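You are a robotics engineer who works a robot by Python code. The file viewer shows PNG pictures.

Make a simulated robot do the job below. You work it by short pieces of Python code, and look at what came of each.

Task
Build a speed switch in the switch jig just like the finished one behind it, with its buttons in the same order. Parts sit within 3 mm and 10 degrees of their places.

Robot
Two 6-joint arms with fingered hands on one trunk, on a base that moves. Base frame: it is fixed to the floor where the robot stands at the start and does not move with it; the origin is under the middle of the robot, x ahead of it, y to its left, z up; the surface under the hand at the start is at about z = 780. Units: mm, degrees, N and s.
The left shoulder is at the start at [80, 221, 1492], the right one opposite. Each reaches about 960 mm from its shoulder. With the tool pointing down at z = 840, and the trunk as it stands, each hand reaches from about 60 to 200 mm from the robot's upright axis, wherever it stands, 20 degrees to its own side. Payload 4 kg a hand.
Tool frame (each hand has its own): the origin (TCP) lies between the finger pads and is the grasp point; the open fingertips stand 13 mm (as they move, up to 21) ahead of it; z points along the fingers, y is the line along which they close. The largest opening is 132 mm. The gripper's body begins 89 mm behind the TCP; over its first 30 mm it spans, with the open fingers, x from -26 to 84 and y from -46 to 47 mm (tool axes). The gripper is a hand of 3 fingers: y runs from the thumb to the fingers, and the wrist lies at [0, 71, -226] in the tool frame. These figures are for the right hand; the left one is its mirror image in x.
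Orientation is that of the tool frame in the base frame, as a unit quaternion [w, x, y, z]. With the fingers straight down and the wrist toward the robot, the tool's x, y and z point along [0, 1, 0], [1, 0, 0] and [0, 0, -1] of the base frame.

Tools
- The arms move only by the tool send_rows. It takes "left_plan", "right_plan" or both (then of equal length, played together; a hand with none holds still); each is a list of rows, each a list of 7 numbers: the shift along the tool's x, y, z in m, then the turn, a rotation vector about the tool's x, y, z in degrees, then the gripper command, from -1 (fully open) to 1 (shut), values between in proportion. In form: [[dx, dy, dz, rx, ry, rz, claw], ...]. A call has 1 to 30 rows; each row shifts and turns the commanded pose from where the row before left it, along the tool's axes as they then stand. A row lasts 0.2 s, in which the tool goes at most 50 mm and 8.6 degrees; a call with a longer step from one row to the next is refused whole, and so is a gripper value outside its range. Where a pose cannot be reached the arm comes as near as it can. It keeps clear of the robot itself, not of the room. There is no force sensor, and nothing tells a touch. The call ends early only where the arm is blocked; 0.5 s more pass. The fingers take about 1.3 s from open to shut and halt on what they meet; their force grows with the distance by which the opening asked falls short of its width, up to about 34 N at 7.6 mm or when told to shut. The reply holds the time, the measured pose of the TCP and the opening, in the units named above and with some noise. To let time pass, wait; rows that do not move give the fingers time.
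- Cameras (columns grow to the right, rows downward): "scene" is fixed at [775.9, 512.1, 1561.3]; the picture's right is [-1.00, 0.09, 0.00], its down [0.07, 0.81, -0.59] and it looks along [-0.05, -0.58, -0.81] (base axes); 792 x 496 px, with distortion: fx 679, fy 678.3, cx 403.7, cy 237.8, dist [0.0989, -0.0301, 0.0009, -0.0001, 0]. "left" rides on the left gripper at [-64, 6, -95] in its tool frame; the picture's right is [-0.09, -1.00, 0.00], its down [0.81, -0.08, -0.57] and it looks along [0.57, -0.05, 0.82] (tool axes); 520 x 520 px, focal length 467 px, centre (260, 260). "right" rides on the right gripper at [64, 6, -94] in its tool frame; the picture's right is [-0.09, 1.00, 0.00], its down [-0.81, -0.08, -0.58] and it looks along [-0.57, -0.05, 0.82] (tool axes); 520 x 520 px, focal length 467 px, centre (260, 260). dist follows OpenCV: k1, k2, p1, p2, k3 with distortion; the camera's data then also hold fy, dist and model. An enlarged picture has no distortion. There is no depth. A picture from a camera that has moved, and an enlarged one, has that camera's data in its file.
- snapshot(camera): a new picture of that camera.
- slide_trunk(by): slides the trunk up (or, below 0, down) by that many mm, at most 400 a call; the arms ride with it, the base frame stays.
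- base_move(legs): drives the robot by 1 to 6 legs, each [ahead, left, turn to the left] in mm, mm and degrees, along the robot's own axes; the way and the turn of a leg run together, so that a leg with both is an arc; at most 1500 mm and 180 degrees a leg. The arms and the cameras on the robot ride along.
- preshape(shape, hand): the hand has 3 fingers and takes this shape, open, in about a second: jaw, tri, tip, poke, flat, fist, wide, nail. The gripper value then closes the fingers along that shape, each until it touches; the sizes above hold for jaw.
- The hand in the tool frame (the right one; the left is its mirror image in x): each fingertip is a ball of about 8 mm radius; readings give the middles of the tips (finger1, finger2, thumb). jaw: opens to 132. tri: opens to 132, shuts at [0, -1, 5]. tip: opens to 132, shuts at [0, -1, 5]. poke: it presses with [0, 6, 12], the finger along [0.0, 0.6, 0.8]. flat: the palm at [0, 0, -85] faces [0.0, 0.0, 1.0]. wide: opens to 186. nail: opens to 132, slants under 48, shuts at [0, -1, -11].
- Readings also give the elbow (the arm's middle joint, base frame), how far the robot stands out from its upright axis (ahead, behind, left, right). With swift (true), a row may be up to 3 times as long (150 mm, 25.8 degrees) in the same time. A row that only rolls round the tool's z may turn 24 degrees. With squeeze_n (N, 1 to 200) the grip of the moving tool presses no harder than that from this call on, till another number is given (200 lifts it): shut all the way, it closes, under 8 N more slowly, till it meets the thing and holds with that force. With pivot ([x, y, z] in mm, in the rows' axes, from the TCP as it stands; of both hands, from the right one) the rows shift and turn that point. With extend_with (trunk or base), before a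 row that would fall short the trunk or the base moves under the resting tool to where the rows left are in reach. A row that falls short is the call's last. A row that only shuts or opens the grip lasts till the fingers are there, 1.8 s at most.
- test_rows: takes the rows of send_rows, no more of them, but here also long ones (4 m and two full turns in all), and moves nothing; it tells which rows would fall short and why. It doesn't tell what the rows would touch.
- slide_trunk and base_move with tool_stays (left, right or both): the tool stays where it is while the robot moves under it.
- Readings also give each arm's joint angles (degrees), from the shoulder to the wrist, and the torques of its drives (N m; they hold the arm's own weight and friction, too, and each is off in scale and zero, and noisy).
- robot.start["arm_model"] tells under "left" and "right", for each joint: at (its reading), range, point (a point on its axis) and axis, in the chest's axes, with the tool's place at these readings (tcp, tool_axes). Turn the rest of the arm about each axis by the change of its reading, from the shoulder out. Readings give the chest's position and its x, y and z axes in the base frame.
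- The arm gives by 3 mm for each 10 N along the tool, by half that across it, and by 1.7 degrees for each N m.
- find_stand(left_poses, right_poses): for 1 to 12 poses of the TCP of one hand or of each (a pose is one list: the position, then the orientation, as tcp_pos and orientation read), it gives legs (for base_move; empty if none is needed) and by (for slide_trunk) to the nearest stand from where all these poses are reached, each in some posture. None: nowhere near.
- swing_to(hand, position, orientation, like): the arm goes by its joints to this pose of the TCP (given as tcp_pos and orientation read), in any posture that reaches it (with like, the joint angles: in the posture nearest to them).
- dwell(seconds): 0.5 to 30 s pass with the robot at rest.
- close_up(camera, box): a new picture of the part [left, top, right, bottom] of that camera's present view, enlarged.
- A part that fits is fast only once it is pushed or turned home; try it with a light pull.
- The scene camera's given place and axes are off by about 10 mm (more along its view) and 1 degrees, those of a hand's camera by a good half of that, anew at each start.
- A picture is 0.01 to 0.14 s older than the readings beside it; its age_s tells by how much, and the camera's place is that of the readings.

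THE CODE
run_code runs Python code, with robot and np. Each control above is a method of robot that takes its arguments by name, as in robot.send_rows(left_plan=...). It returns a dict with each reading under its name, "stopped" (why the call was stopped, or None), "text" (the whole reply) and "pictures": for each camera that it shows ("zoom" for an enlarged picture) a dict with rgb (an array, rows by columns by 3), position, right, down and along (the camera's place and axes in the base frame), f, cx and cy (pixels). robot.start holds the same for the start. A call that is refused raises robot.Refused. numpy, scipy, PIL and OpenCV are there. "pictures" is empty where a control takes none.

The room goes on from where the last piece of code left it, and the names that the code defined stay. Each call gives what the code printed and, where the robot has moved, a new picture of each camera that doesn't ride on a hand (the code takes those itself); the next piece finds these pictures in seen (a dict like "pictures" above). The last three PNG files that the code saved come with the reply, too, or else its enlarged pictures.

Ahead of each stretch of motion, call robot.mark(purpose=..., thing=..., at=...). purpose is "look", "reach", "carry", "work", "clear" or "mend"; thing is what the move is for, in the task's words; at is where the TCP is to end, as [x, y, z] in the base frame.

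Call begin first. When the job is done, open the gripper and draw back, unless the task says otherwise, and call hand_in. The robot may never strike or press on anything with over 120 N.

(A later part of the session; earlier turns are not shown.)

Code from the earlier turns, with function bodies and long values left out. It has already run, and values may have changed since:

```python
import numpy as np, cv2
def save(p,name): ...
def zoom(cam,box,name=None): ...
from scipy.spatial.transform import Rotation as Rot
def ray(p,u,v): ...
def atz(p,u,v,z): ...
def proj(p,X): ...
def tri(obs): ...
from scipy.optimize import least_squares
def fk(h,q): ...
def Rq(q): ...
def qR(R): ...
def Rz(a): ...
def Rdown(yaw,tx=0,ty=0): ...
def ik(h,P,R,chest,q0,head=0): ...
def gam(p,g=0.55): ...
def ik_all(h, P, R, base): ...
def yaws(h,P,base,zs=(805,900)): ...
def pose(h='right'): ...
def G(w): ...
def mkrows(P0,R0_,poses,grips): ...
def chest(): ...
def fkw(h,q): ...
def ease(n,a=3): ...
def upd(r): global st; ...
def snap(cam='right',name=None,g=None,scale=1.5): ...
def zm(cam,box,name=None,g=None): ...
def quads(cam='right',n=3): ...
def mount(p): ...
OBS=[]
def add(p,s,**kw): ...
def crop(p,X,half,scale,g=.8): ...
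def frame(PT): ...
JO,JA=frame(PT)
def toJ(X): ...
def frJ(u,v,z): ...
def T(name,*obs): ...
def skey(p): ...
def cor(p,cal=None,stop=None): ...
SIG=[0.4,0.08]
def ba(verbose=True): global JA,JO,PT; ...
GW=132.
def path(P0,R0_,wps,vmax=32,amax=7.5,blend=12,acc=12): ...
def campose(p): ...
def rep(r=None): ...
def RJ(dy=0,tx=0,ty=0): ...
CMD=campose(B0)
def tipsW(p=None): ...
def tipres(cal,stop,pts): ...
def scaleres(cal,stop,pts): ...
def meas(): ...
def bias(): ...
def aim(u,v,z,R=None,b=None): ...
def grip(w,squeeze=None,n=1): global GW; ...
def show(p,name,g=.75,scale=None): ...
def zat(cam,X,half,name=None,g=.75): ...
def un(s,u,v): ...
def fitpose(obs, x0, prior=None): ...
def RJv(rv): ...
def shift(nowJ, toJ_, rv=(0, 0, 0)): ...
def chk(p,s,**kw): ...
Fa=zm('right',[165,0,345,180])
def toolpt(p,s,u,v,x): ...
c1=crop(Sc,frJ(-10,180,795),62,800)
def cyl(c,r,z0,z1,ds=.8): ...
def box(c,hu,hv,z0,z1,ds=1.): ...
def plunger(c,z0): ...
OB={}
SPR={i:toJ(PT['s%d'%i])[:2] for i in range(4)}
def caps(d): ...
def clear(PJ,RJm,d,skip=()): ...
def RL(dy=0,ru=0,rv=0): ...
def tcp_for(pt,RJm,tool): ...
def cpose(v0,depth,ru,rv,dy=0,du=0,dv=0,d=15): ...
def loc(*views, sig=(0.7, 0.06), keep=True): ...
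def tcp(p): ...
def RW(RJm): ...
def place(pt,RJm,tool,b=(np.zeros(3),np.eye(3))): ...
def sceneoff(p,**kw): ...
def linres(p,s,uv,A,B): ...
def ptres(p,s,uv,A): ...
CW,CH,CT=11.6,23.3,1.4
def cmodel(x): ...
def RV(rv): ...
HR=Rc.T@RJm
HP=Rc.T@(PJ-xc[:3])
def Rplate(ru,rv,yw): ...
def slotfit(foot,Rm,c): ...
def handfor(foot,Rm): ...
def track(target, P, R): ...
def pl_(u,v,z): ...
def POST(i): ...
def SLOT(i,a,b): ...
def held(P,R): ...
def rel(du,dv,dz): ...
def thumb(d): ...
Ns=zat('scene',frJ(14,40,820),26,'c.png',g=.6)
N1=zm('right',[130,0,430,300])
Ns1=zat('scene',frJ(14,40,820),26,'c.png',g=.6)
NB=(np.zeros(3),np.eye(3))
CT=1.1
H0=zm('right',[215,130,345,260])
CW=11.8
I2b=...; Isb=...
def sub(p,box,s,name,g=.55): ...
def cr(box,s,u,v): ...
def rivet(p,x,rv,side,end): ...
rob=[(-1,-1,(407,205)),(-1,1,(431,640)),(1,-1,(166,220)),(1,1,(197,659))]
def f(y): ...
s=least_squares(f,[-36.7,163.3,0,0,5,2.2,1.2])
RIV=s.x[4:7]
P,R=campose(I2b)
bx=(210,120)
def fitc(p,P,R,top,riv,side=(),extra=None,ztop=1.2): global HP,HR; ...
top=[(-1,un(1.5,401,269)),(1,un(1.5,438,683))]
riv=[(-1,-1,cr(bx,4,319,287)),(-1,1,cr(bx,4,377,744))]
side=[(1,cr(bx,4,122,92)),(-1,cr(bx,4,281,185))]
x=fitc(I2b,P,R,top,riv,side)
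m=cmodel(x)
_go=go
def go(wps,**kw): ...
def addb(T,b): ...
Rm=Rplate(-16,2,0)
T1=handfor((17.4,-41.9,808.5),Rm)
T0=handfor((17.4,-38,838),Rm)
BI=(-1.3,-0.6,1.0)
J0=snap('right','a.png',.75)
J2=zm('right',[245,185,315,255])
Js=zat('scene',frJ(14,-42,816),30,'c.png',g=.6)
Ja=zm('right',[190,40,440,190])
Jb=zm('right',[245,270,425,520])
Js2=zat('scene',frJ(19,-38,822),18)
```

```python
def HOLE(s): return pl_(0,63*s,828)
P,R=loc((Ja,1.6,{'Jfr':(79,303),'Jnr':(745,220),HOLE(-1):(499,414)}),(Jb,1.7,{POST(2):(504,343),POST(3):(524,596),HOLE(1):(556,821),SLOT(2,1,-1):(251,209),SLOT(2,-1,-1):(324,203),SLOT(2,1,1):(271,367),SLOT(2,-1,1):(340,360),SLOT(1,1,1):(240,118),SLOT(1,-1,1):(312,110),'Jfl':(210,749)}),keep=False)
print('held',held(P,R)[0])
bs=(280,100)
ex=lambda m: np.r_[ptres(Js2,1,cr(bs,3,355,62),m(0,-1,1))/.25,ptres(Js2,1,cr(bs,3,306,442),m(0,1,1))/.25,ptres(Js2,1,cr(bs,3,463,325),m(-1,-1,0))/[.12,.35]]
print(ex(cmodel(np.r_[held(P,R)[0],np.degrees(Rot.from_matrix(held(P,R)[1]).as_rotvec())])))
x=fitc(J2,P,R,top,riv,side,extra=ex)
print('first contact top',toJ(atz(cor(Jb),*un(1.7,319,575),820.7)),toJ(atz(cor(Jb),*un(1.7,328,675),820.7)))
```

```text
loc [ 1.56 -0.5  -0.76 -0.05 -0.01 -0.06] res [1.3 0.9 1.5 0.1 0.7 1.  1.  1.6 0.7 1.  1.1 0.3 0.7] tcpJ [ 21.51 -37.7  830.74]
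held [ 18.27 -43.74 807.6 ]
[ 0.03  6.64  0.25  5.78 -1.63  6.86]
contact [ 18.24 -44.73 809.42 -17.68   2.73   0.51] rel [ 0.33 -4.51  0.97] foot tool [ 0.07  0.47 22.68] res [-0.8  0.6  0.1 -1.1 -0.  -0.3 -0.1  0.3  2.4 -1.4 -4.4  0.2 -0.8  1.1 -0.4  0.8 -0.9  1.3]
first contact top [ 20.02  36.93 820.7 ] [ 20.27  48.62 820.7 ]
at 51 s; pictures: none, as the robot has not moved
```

```python
OBS[:]=[o for o in OBS if not(o[1] is Fa) and not(o[0] in('c0a','c0b','c1a','c1b','c2a','c2b','c3a'))]
add(Ja,1.6,Jfr=(79,303),Jnr=(745,220)); add(Jb,1.7,Jfl=(210,749))
add(Ja,1.6,Hr2=(499,414)); add(Jb,1.7,Hl2=(556,821),q2=(504,343),q3=(524,596),ca=(319,575),cb=(328,675),sa=(271,367),sb=(340,360))
add(N1,1.5,q2=(290,265),q3=(323,466),Hl2=(365,612),sa=(88,323),sb=(144,305),ca=(166,491))
add(Ns1,1,Hl2=(489,412),q3=(521,272),cb=(325,311))
add(Ns,1,q2=(560,52))
SIG[:]=[0.7,0.06]
ba()
Js3=zat('scene',frJ(5,15,812),50,'a.png')
```

```text
right [ -3.28   7.8  -14.67   0.11  -0.45  -0.42] sd [0.4  0.53 0.91 0.1  0.11 0.14] 
scene [-9.44 -2.59 -9.54  0.32 -1.37  1.13] pre [ 1.23 -0.65  0.1 ] sd [0.75 0.74 0.08]
jig [749.64  -4.94   0.  ] -13.626546041944607
stop [ 639.2  -60.1 1052.6] [-0.3   0.04 -0.49 -0.01 -0.   -0.01]
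stop [ 653.6 -156.  1066.8] [ 0.24 -0.13  0.19  0.01  0.01  0.  ]
stop [ 680.2  -46.6 1087.9] [ 0.11  0.06  0.1  -0.   -0.    0.  ]
stop [714.9 -58.4 922. ] [ 0.05  0.57  0.07  0.02 -0.   -0.02]
stop [724.  -67.  907.1] [-0.16  1.01  0.1   0.01  0.01  0.02]
stop [725.1 -65.8 918.5] [-0.05  0.01 -0.17 -0.   -0.    0.01]
stop [725.7  66.3 918.2] [-0.57  0.31  0.23  0.01  0.    0.01]
stop [731.2 101.4 904. ] [ 0.24  0.23  0.77  0.   -0.01  0.01]
stop [731.5 102.9 919.1] [ 0.02 -0.91  0.54 -0.01 -0.01 -0.01]
stop [755.3 -55.  910.8] [ 1.2  -0.4  -0.71 -0.02 -0.01 -0.01]
stop [757.8 -78.8 940.6] [ 1.55 -0.19 -0.64 -0.01 -0.01 -0.03]
stop [758.4 -55.  900.6] [-0.18 -0.41 -0.54 -0.01  0.    0.  ]
stop [762.8 -60.4 919.1] [-0.09  0.59  0.35  0.01  0.   -0.  ]
stop [855.4  88.8 928.8] [-0.49  0.   -0.01  0.    0.01  0.  ]
stop [855.8  88.5 928.7] [-0.54  0.07  0.03 -0.    0.01 -0.01]
stop [ 912.4   60.8 1067.2] [ 0.1  -1.13 -0.02 -0.02  0.    0.03]
Hl [  0.    63.03 827.61] [0.6 0.3 0.1 0.6 0.7 0.2 0.7 0.5 0.6]
Hl2 [  0.38  63.46 827.8 ] [0.2 0.9 0.7]
Hr [  0.   -63.03 827.8 ] [0.2 0.7 0.3 0.2]
Jfl [ 33.13  77.   796.13] [0.5 0.1 0.4 1.4 1.7 0.1 0.1 0.5 0.2 0.5]
Jfr [ 32.99 -77.25 796.05] [0.3 0.3 0.6 0.1 0.2]
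Jnl [-32.97  77.06 795.93] [0.3 0.7 0.5 0.6 0.3 0.6 0.3 0.5 1.  0.4]
Jnr [-33.04 -77.1  795.85] [0.5 0.4 0.4 0.8 0.5]
Kfl [107.05 252.07 786.06] [0.9 2.2 1.5 0.3 0.4 0.2 0.3]
Kfr [107.08 107.5  786.12] [0.7 0.9 0.9 1.1]
Knl [-56.65 252.33 786.78] [0.4 1.2 0.4 0.5 0.3 0.7]
Knr [-56.86 108.02 786.1 ] [0.4 0.3 0.2 0.2 0.1 0.5 0.5 0.2]
PA [ 50.22 179.23 817.97] [0.7 1.  0.1 1.3 2. ]
PB [ 45.75 218.3  818.01] [1.3 0.9 1.  1.1 1.5 2.8]
PC [ 17.95 165.75 817.88] [0.8 0.5 1.7 1.  1.2 0.2 1.5 0.3 0.4]
PD [ -0.16 220.26 818.02] [0.5 0.6 1.9 0.9 1.5 0.7 2.8 1.4 0.2 0.6]
Tnr [ -83.75 -278.57  773.77] [0.3 0.7]
b1 [ 87.17 142.05 804.85] [0.7 1.4]
b2 [ 87.06 170.12 804.97] [0.7 0.5 0.1 0.2]
b3 [ 87.11 198.44 804.47] [0.8 1.3 0.2 0.2]
ca [ 20.81  31.34 827.8 ] [0.7 0.8]
cb [ 20.15  48.83 820.14] [0.5 0.4]
g0 [ 42.94 129.2  791.48] [0.6 0.4 1.7 0.8]
g1 [  3.19 129.14 790.97] [0.5 1.  0.1 1.6 0.9 0.3]
g2 [  3.21 162.86 790.93] [1.  0.8 1.3 0.4 0.9]
g3 [  3.29 196.93 790.98] [0.7 2.  2.4 0.9]
green [226.07 209.92 791.89] [1.8 0.7 0.8 0.4]
p0 [ -0.   -42.08 820.91] [0.2 0.2 0.2 0.2 0.2]
p1 [ -0.03 -14.05 821.11] [0.4 0.7 0.1 0.2]
p2 [ -0.06  13.93 821.05] [0.  0.3 0.3 0.5]
p3 [ -0.04  41.93 821.09] [1.3 0.1 0.1 0.  0.9 0.2 0.2]
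pegA [ 43.08 162.77 791.24] [1.5 1.  1.6]
pegB [ 43.19 197.09 792.  ] [0.8 1.2]
pin1 [  22.5  -166.17  805.79] [0.4 0.6 0.3]
pin2 [  22.25 -200.88  806.77] [0.7 0.2]
q2 [  0.3   14.33 821.15] [0.8 0.2 0.4]
q3 [  0.42  42.27 821.32] [0.3 0.5 0.1]
red [ 125.08 -237.12  793.76] [0.1 0.1]
s0 [-15.85 142.57 799.3 ] [0.  0.4 0.7 0.5]
s1 [-16.91 167.44 799.23] [0.4 1.2 2.2]
s2 [-10.82 195.45 799.06] [0.3 0.8 1.4]
s3 [ 15.09 192.2  799.47] [0.6 0.5]
sa [ 21.48  19.77 810.04] [0.2 0.2]
sb [ 13.82  23.79 804.  ] [0. 0.]
yellow [162.75 226.65 791.5 ] [1.5 1.  1.1 0.2 0.3]
at 51 s; pictures: a.png
```

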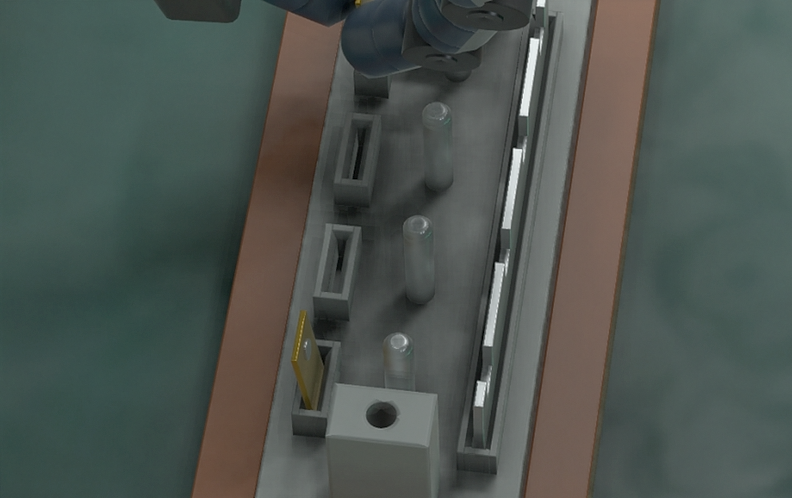

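```python
OBS[:]=[o for o in OBS if o[0] not in('ca','sa')]
PO=np.array([0.4,0.38,0]); DZ=-0.3
def POST(i): return pl_(0,-42+28*i,821.1)
def SLOT(i,a,b): return pl_(17+3.55*a,-42+28*i+9.05*b,804.1)
def HOLE(s): return pl_(0,63*s,827.7)
P0_,R0h=tcp(H0)
for h,sc in(((359,468),(594,244)),((375,690),(585,313))):
    X,e=tri([(cor(H0),*un(1.5,*h)),(cor(c1),*sc)]); print('tray',toJ(X),e,R0h.T@(X-P0_))
P,R=loc((Ja,1.6,{'Jfr':(79,303),'Jnr':(745,220),HOLE(-1):(499,414)}),(Jb,1.7,{POST(2):(504,343),POST(3):(524,596),HOLE(1):(556,821),SLOT(2,1,-1):(251,209),SLOT(2,-1,-1):(324,203),SLOT(2,1,1):(271,367),SLOT(2,-1,1):(340,360),SLOT(1,1,1):(240,118),SLOT(1,-1,1):(312,110),'Jfl':(210,749)}),keep=False,sig=(.7,.1))
for h,sc in(((403,269),(355,62)),((438,683),(306,442))):
    X,e=tri([(cor(J2),*un(1.5,*h)),(cor(Js2),*cr(bs,3,*sc))]); print('now',toJ(X),e,R.T@(X-P))
for n,uv in{POST(1):(437,111),POST(2):(418,223),POST(3):(398,341),HOLE(1):(381,414),SLOT(1,1,1):(335,181),SLOT(1,-1,1):(373,183),SLOT(1,-1,-1):(382,116)}.items(): print(ptres(Js3,1,uv,frJ(*n)),end='')
print(ptres(Js,1,(475,427),frJ(*POST(1))))
```

```text
tray [-36.93 157.56 809.59] [0.12, 0.12] [5.52 0.5  1.26]
tray [-36.94 169.12 810.19] [0.01, 0.01] [-6.04  0.51  0.63]
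loc [ 1.36 -0.   -0.76 -0.06 -0.05 -0.07] res [0.8 0.1 1.2 0.1 0.5 0.5 1.  1.7 0.7 1.1 1.1 0.5 0.6] tcpJ [ 21.5  -37.83 830.74]
now [ 19.23 -43.3  833.39] [0.04, 0.04] [ 6.03  2.34 -0.53]
now [ 19.14 -32.   829.73] [0.04, 0.04] [-5.85  2.45 -0.55]
[ 0.02 -0.22][-0.02  0.06][ 0.01 -0.02][ 0.12 -0.01][-0.27  0.51][-1.06  0.83][-0.31 -0.06][-0.03 -0.49]
at 51 s; pictures: none, as the robot has not moved
```

```python
x=fitc(J2,P,R,top,riv,side,extra=ex,ztop=-0.5)
Rm=Rplate(-17,1.5,0); T1=handfor((17.4,-41.9,806.6),Rm); print(clear(toJ(T1[0])-PO,Rz(-JA)@T1[1],13))
r=go([track(T1,P,R)],vmax=2,acc=2,extra=1)
Ja=zm('right',[190,40,440,190]); show(Ja,'a.png',scale=1.6)
Js2=zat('scene',frJ(19,-38,822),18); sub(Js2,(280,100,520,400),3,'c.png')
```

```text
contact [ 18.25 -44.72 809.41 -17.64   2.62   0.47] rel [ 0.37 -4.57  0.96] foot tool [-0.06  0.47 22.65] res [-0.8  0.5  0.1 -0.5 -0.  -0.2 -0.   0.5  2.3 -1.4 -0.2  0.2 -0.6  0.1 -0.3 -0.3 -0.9  0.5]
(1.0, 'block-1', 0)
t 52.3 tcpJ [ 20.37 -33.71 829.7 ] err [ 2.13  0.8  -0.29] [0.1  0.   0.19] w 0.1 tips [[11.9, 7.4, 4.4], [-11.9, 6.5, 5.1], [0.4, -6.1, 4.1]] q [-12.6, 3.9, 0.0, 80.7, -36.2, -70.6, -135.3] chest z 1492.2
at 52 s; pictures: scene, a.png, c.png
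```

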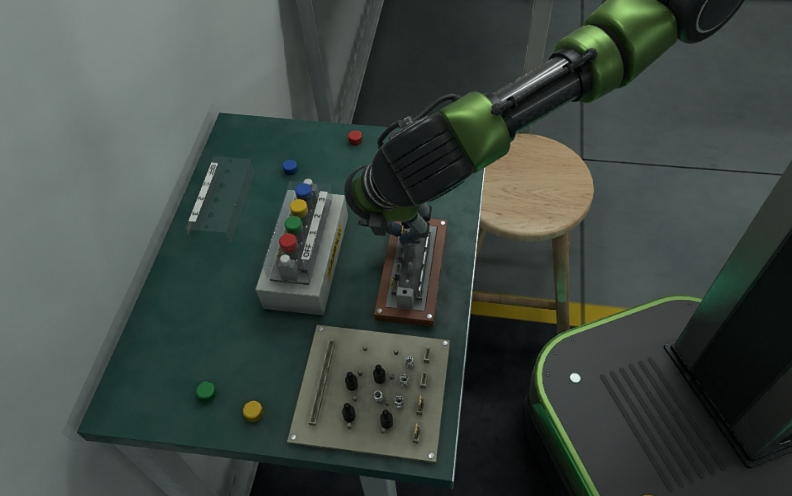

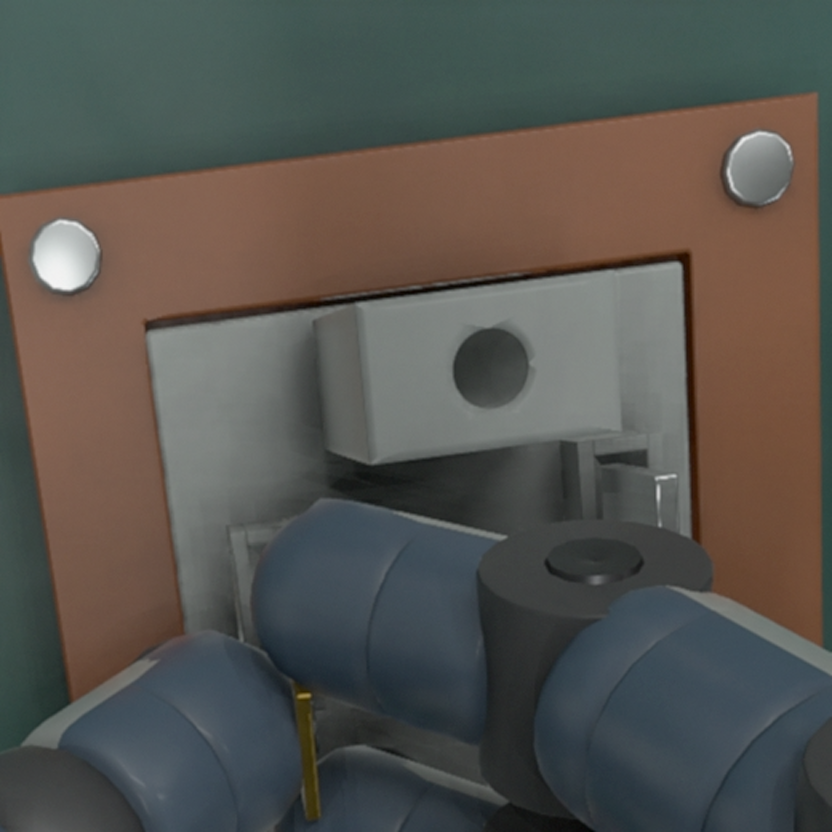

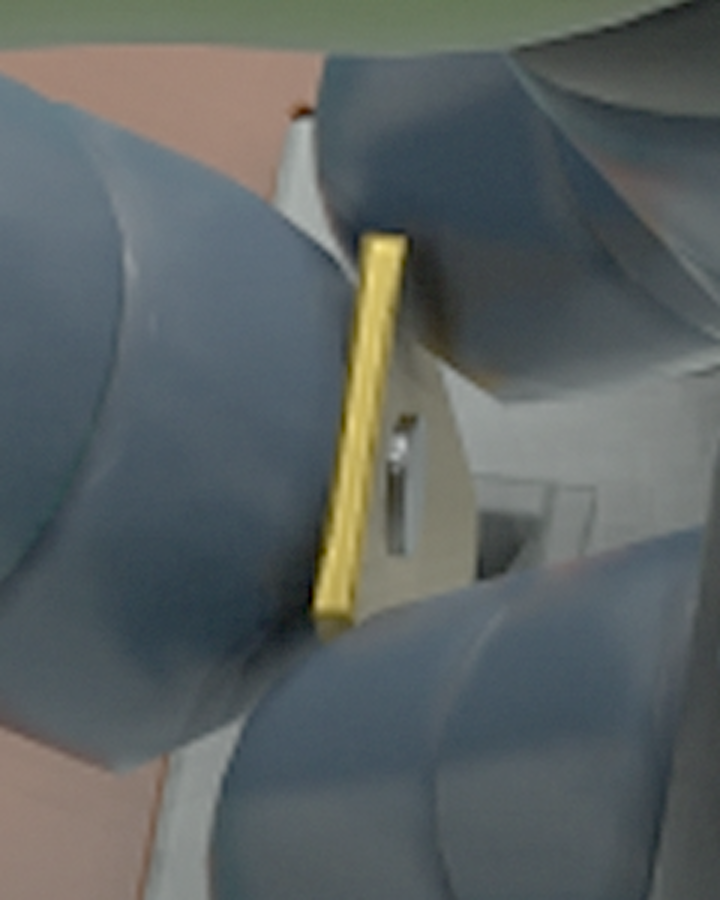

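```python
P,R=loc((Ja,1.6,{'Jfr':(66,257),'Jnr':(758,168),HOLE(-1):(491,368),SLOT(0,1,-1):(230,527)}),keep=False,sig=(.7,.1))
def heldfit(p,P,R,sc,pts):
    # slide the pose along the hand camera's view so the scene picture agrees; pts: (uv, model point)
    a=cor(p)['along']
    def f(x):
        foot,Rm=held(P+a*x[0]+cor(p)['right']*x[1]+cor(p)['down']*x[2],R)
        return np.r_[np.concatenate([ptres(sc,1,uv,frJ(*(foot+Rm@np.array(m))))/.2 for uv,m in pts]),x[0]/1.,x[1:]/.2]
    s=least_squares(f,np.zeros(3)); x=s.x; P2=P+a*x[0]+cor(p)['right']*x[1]+cor(p)['down']*x[2]; print('slide',x,'res',np.round(s.fun,1),'foot',held(P2,R)[0]); return P2,R
P,R=heldfit(Ja,P,R,Js2,[(cr(bs,3,385,237),(0,-CW/2,CH)),(cr(bs,3,332,615),(0,CW/2,CH)),(cr(bs,3,478,505),(-CT/2,-CW/2,0))])
print('slot corner',toJ(atz(cor(Js2),*cr(bs,3,597,487),804.1)),SLOT(0,-1,-1))
foot,Rm_=held(P,R); d=np.array([17.35,-42.0,800.2])-foot; print(d)
if np.abs(d[:2]).max()<1.3:
    r=go([rel(d[0],d[1],-1.5),rel(*d)],vmax=2.5,acc=2,blend=0,extra=1)
    Ja=zm('right',[190,40,440,190]); show(Ja,'a.png',scale=1.6)
    K2=zm('right',[245,185,315,255]); show(K2,'b.png',g=.6,scale=1)
    Js2=zat('scene',frJ(19,-36,818),18); sub(Js2,(280,100,520,400),3,'c.png')
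```

```text
loc [-0.15 -0.45 -0.32 -0.04 -0.01  0.02] res [1.4 1.4 0.2 1.6] tcpJ [ 20.41 -34.08 829.  ]
slide [ 0.68  0.27 -0.06] res [-0.5 -0.3  0.  -0.7 -0.9  0.8  0.7  1.3 -0.3] foot [ 17.38 -40.45 806.84]
slot corner [ 13.85 -50.7  804.1 ] (np.float64(13.85), np.float64(-50.669999999999995), 804.1)
[-0.03 -1.55 -6.64]
at 52 s; pictures: none, as the robot has not moved
```

```python
r=go([rel(0,-1.2,-1.2),rel(0,-1.2,-6.4)],vmax=2.2,acc=2,blend=0,extra=1)
Ja=zm('right',[190,40,440,190]); show(Ja,'a.png',scale=1.6)
K2=zm('right',[245,185,315,255]); show(K2,'b.png',g=.6,scale=1)
Js2=zat('scene',frJ(19,-36,818),18); sub(Js2,(280,100,520,400),3,'c.png')
```

```text
t 53.5 tcpJ [ 20.16 -35.82 823.4 ] err [ 1.92 -0.11 -0.19] [ 0.17 -0.08  0.11] w 0.1 tips [[11.9, 7.4, 4.4], [-11.9, 6.5, 5.1], [0.4, -6.1, 4.1]] q [-12.3, 4.0, 0.0, 79.6, -36.4, -69.7, -134.8] chest z 1492.2
at 53 s; pictures: scene, a.png, b.png, c.png
```

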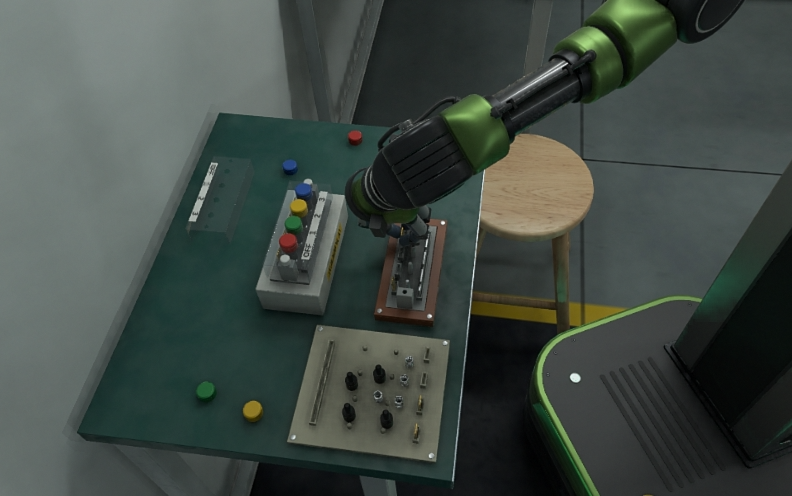

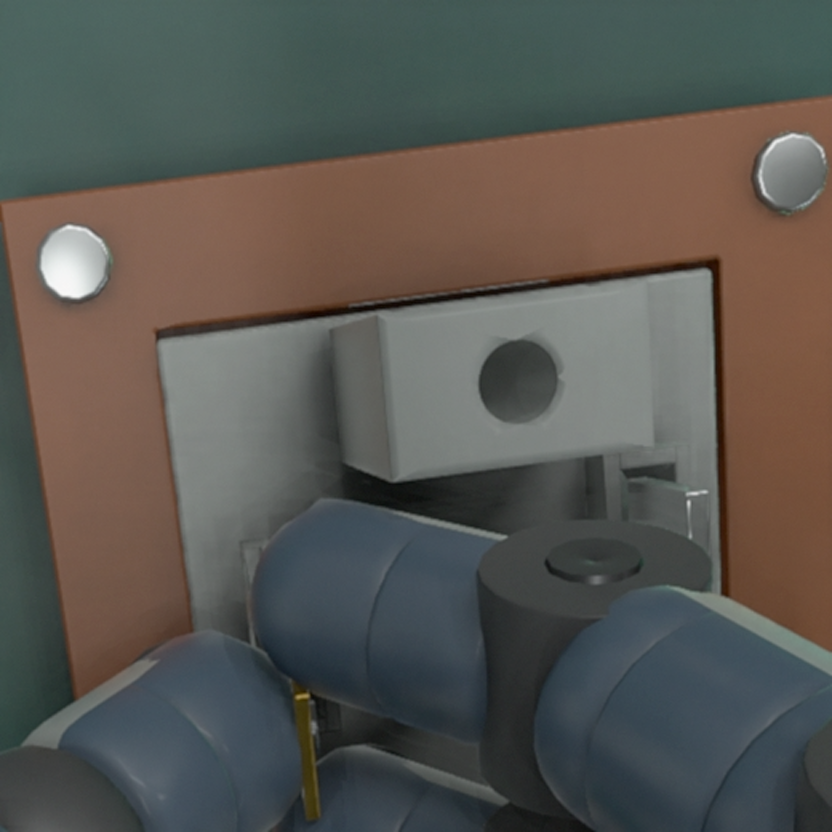

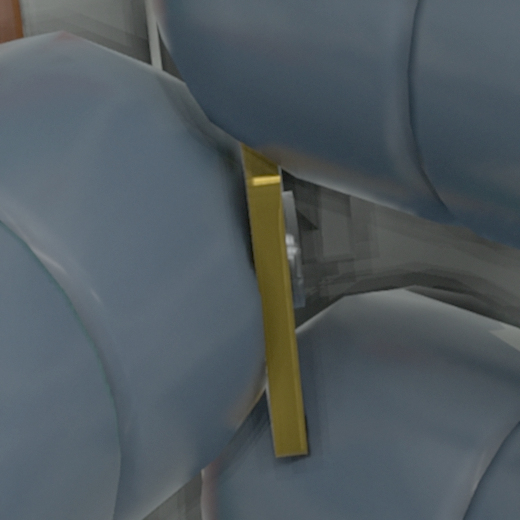

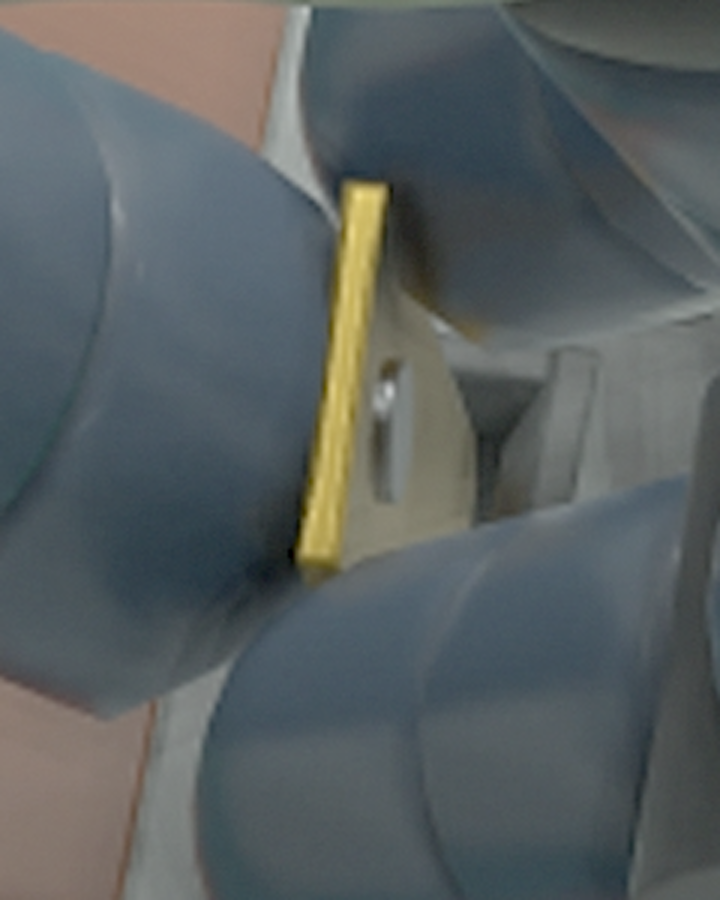

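```python
P,R=loc((Ja,1.6,{'Jfr':(75,263),'Jnr':(790,172),HOLE(-1):(518,381),SLOT(0,1,-1):(241,542)}),keep=False,sig=(.7,.1))
P,R=heldfit(Ja,P,R,Js2,[(cr(bs,3,367,185),(0,-CW/2,CH)),(cr(bs,3,317,564),(0,CW/2,CH))])
print([clear(toJ(P)-PO,Rz(-JA)@R,d) for d in(13,19)])
robot.mark(purpose='clear',thing='second contact',at=[float(x) for x in CMD[0]+[0,0,25]])
r=go([rel(-.7,0,0)],w=4,wspan=(.3,1),vmax=.3,acc=2,blend=0,extra=2)
K2=zm('right',[215,130,345,260]); show(K2,'b.png',g=.6)
Js2=zat('scene',frJ(19,-36,818),18,'c.png')
```

```text
loc [-0.    0.55  0.18 -0.   -0.02  0.03] res [1.1 1.1 0.7 3. ] tcpJ [ 21.18 -35.23 823.24]
slide [0.79 0.08 0.  ] res [-0.2  0.3 -0.2 -0.5  0.8  0.4  0. ] foot [ 18.36 -41.5  800.97]
[(1.1, 'post1', 4), (-0.3, 'post1', 4)]
t 55.1 tcpJ [ 18.27 -35.25 822.6 ] err [ 0.73  0.46 -0.99] [ 0.19 -0.07  0.2 ] w 2.6 tips [[12.6, 9.0, 5.2], [-12.2, 10.5, 5.0], [-0.3, -9.8, 4.3]] q [-12.5, 3.9, 0.0, 79.7, -36.4, -69.7, -134.7] chest z 1491.9
at 55 s; pictures: scene, b.png, c.png
```

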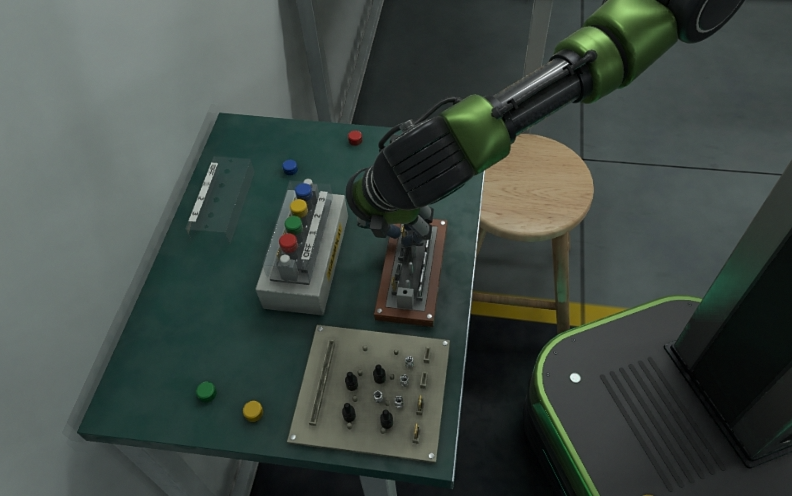

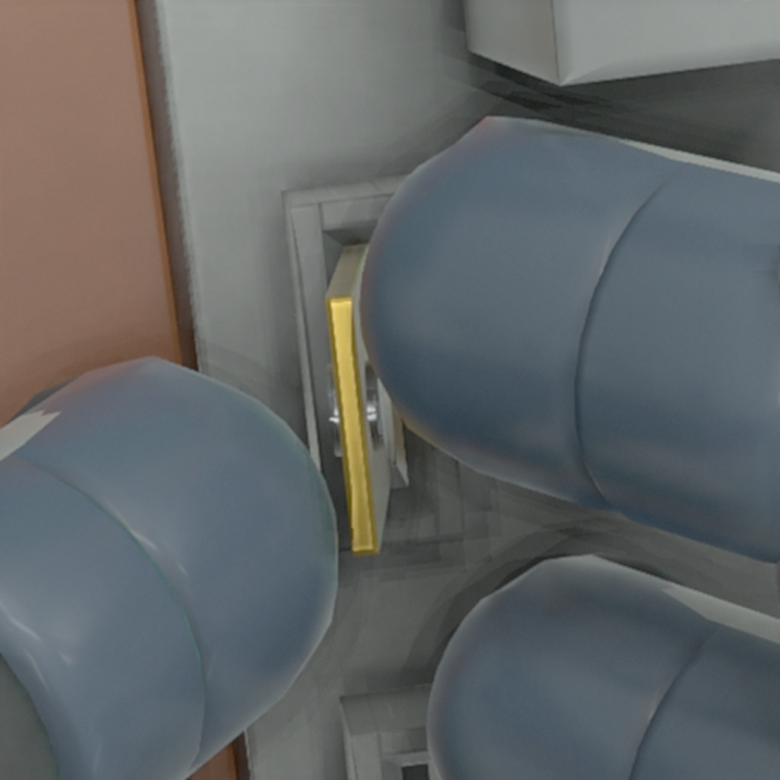

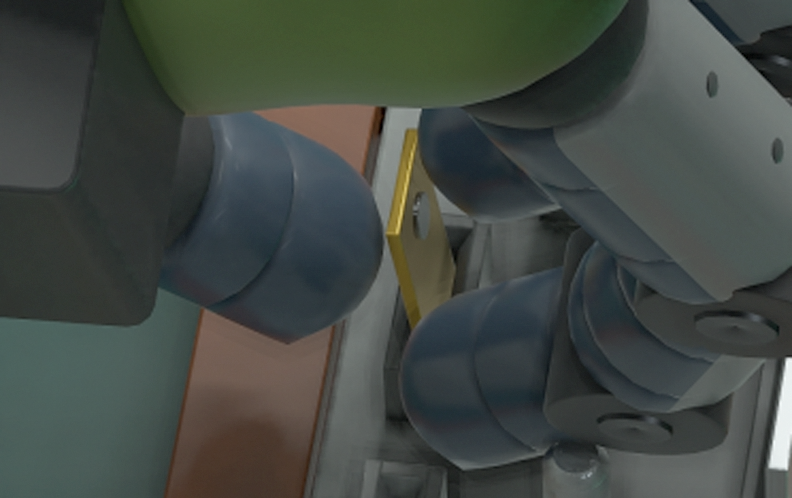

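```python
loc((K2,1.5,{SLOT(0,1,-1):(284,192),SLOT(1,1,-1):(346,733),pl_(10,-57,827.7):(562,83)}),keep=False)
A_,B_=[toJ(tri([(cor(K2),*un(1.5,*h)),(cor(Js2),*sc)])[0]) for h,sc in(((340,299),(412,130)),((366,551),(393,234)))]; print(A_,B_)
if abs(A_[2]-B_[2])<1.2 and A_[2]<821.5:
    OB['c1']=box((18.5,-42),2,6,804,821); del OB['ts1']
    robot.mark(purpose='reach',thing='third contact',at=[float(x) for x in frJ(-37,197.3,811.6)])
    r=go([rel(0,2,30),aim(-36,170,852,b=NB),aim(-38.5,197.3,825.5,b=NB)],w=6,wspan=(.3,.6),vmax=36,blend=12,extra=1)
    G0=snap('right','a.png',.75); print(toJ(campose(G0)[0]))
    G1=zm('right',[215,130,345,260]); show(G1,'b.png')
    Sj=zat('scene',frJ(5,0,812),58,'c.png')
```

```text
loc [ 0.95 -0.83 -1.22 -0.01 -0.    0.01] res [2.5 1.1 2.3] tcpJ [ 20.74 -34.78 821.81]
[ 19.47 -47.79 819.98] [ 19.54 -36.1  819.96]
t 58.1 tcpJ [-37.94 196.63 823.3 ] err [ 0.56 -0.67 -2.2 ] [-0.05 -0.25  0.14] w 4.8 tips [[12.3, 9.9, 4.5], [-12.2, 10.5, 5.0], [0.8, -12.3, 4.3]] q [-33.9, 17.7, 0.0, 62.4, -39.2, -65.0, -105.1] chest z 1492.8
[-35.56 197.02 823.85]
at 58 s; pictures: scene, a.png, b.png, c.png
```

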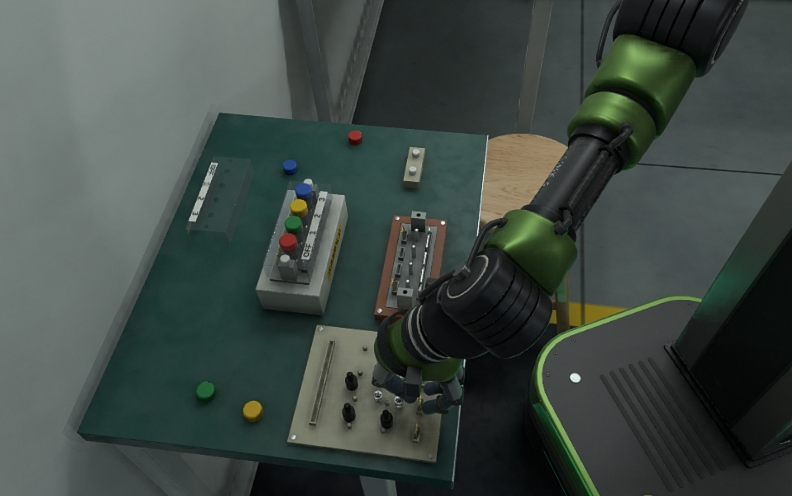

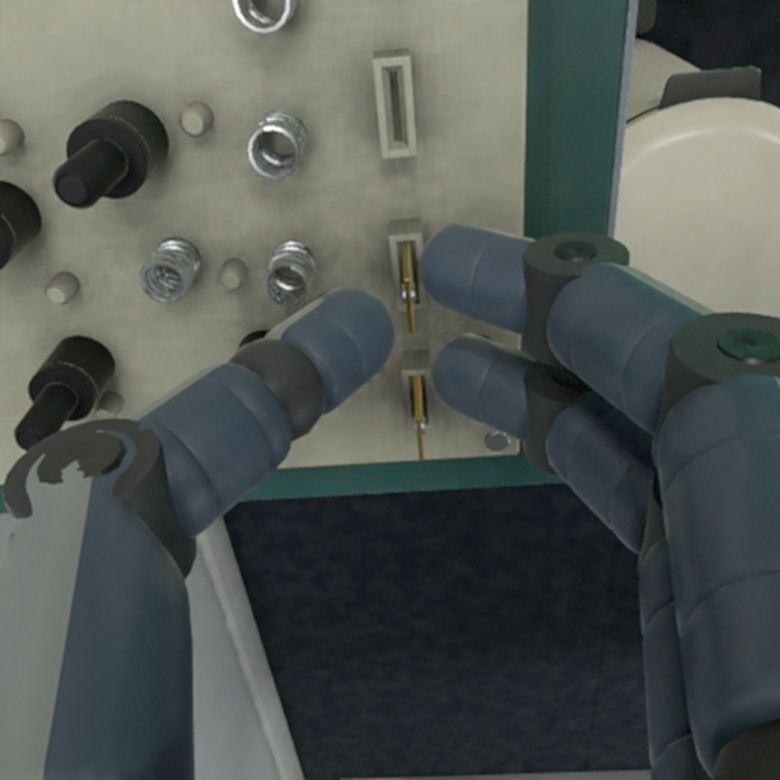

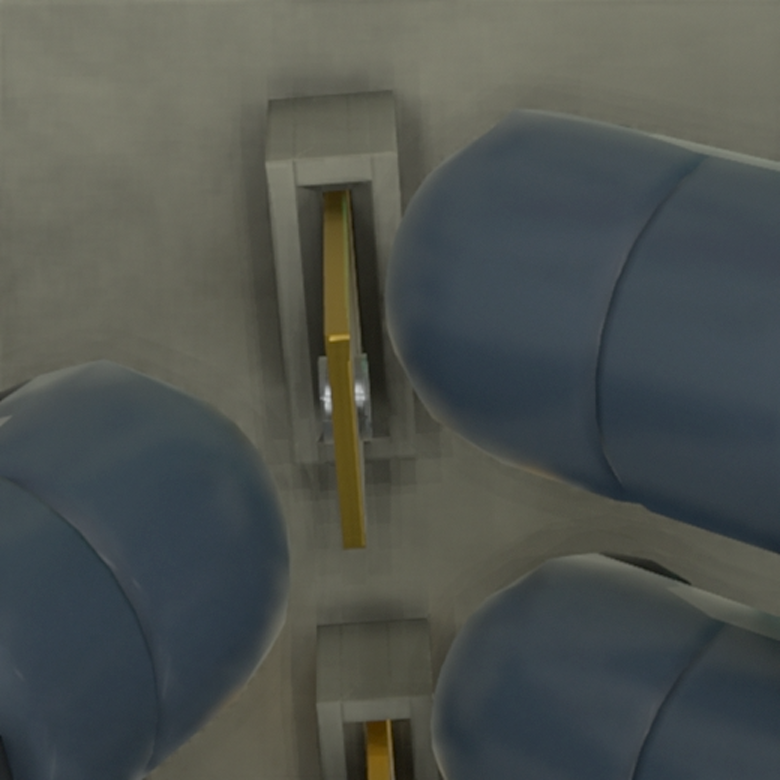

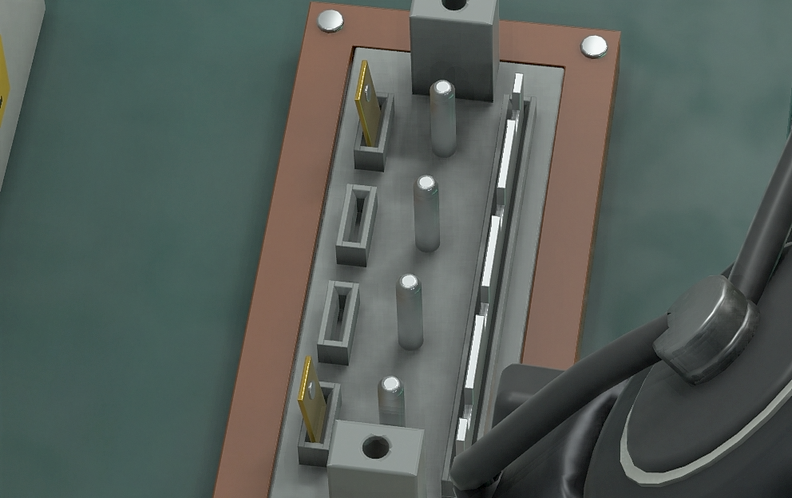

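```python
print('plate',sceneoff(Sj,p0=(442,87),p1=(427,182),p2=(409,282),p3=(391,384),Hl=(375,447)))
ZC=809.7
P,R=loc((G0,1.5,dict(g2=(194,123),g3=(232,277),PC=(72,189),s1=(275,156),Knl=(497,440),s3=(166,282),s2=(286,286))))
cc=(toJ(atz(cor(G1),*un(1.5,339,338),ZC))+toJ(atz(cor(G1),*un(1.5,355,548),ZC)))/2; print(cc)
b=(CMD[0]-P,np.eye(3))
r=go([aim(cc[0]+.2,cc[1],819,b=b),aim(cc[0]+.2,cc[1],812,b=b)],vmax=5,acc=4,blend=2,extra=1)
H0=zm('right',[215,130,345,260]); show(H0,'a.png'); print(toJ(campose(H0)[0]))
H1=snap('right','b.png',.75)
```

```text
plate [[-0.43  0.52 -0.  ]
 [-0.65  0.52  0.  ]
 [-0.35  0.89  0.  ]
 [-0.19  0.84  0.  ]
 [ 0.19  0.57  0.  ]]
loc [-1.58  0.27  0.09  0.01  0.01 -0.01] res [ 0.3  2.   1.6 12.4  1.6  1.8  0.8] tcpJ [-37.16 196.92 823.95]
[-36.93 197.13 809.7 ]
t 59.1 tcpJ [-37.71 197.82 811.6 ] err [ 0.36  0.32 -1.95] [-0.14 -0.18  0.14] w 4.8 tips [[12.3, 9.9, 4.5], [-12.2, 10.5, 5.0], [0.8, -12.3, 4.3]] q [-33.9, 18.5, 0.0, 59.2, -39.9, -63.2, -103.4] chest z 1492.8
[-36.44 198.72 811.49]
at 59 s; pictures: scene, a.png, b.png
```

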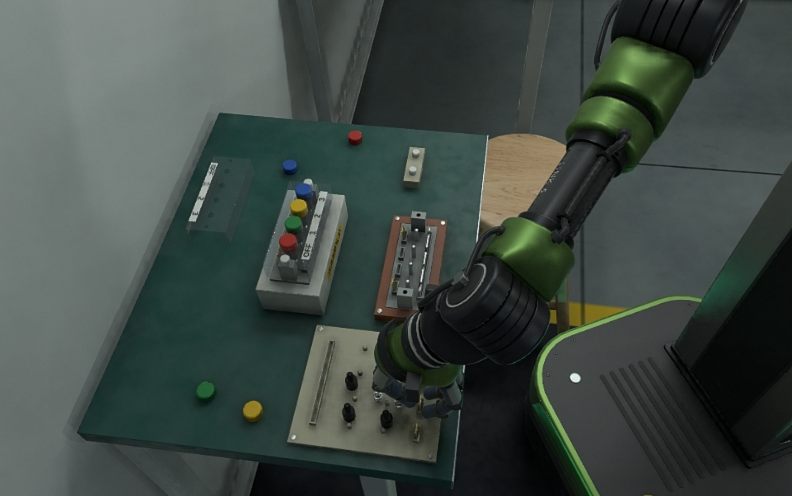

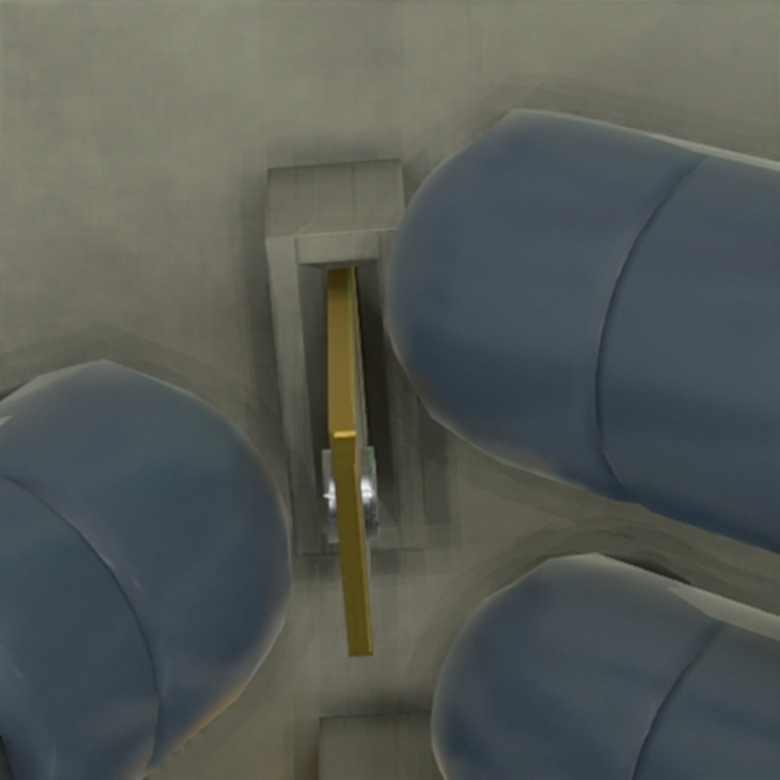

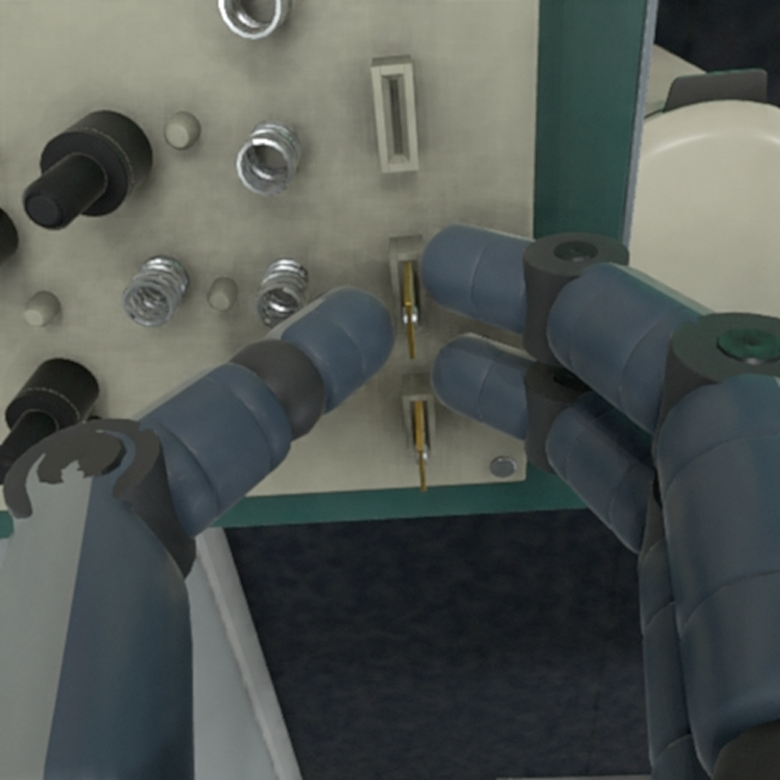

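```python
OBS[:]=[o for o in OBS if not(o[1] is G0 and o[0]=='s1')]
P,R=loc((H1,1.5,dict(g2=(180,136),g3=(220,297),PC=(42,209),Knl=(503,466),s3=(149,303),pegB=(38,314))))
ea,eb=[R.T@(atz(cor(H0),*un(1.5,*uv),ZC)-P) for uv in((345,434),(361,656))]; e=(ea+eb)/2; print('top in tool',e)
print('s1',toJ(atz(cor(H1),*un(1.5,264,168),799.3)))
if abs(e[0])>0.6:
    r=go([rel(0,-e[0]*.9,0)],vmax=1,acc=1,extra=1)
    H0=zm('right',[215,130,345,260]); show(H0,'a.png')
```

```text
loc [-0.45 -0.68  1.01  0.01 -0.   -0.01] res [1.8 1.6 3.1 0.9 0.9 1.6] tcpJ [-36.71 197.96 812.5 ]
top in tool [0.51 0.   2.8 ]
s1 [-12.95 168.01 799.3 ]
at 59 s; pictures: none, as the robot has not moved
```

```python
SPR[1]=np.array([-12.95,168.0]); OB['s1']=cyl(SPR[1],5,786,799.4); OBS[:]=[o for o in OBS if not(o[0]=='s1')]
_caps=caps
def caps(d):
    C=_caps(d); out=list(C)
    for k in(0,4,8):
        t,a,_=C[k]; ax=(t-a)/np.linalg.norm(t-a); do=np.array([0,ax[2],-ax[1]])*(1 if k<8 else -1)
        for x in(-3,3): out.append((t+7.3*do+4*ax+[x,0,0],t+7.3*do-4*ax+[x,0,0],2.2))
    return out
r=go([rel(0,-.4,-1.0)],vmax=1,acc=1,quiet=True)
r=grip(0,squeeze=2)
del OB['c2'],OB['ts2']
Rm=Rplate(0,0,0); PO=np.array([-0.35,0.75,0])
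T1=handfor((16.6,-13.3,808.5),Rm); T0=handfor((16.6,-8,838),Rm)
robot.mark(purpose='carry',thing='third contact',at=[float(x) for x in handfor((16.6,-13.3,797),Rm)[0]])
BI=(-1.5,0,1.0)
r=go([rel(0,0,26),rel(5,-14,54),addb(T0,BI),addb(T1,BI)],vmax=32,blend=9,acc=9,extra=1)
Ja=zm('right',[180,0,440,200]); show(Ja,'a.png',scale=1.6); print(toJ(campose(Ja)[0]),toJ(T1[0]))
J2=zm('right',[245,185,315,255]); show(J2,'b.png',g=.6)
Js2=zat('scene',frJ(15,-5,822),24,'c.png',g=.6)
```

```text
t 61.0 tcpJ [-36.37 198.25 810.8 ] err [ 1.7   1.14 -1.75] [-0.05 -0.25  0.14] w 0.0 tips [[12.5, 5.3, 4.9], [-11.9, 7.1, 4.9], [-0.6, -5.9, 4.6]] q [-33.8, 18.6, 0.0, 58.9, -40.0, -62.8, -103.3] chest z 1492.8
t 64.0 tcpJ [ 18.63 -15.51 830.4 ] err [ 1.26 -2.27 -1.64] [-0.07 -0.14  0.28] w 0.0 tips [[12.5, 5.3, 4.9], [-11.9, 7.1, 4.9], [-0.6, -5.9, 4.6]] q [-7.8, -1.9, 0.0, 89.1, -24.4, -60.2, -135.7] chest z 1491.7
[ 17.24 -14.99 829.82] [ 18.87 -13.24 831.04]
at 64 s; pictures: scene, a.png, b.png, c.png
```

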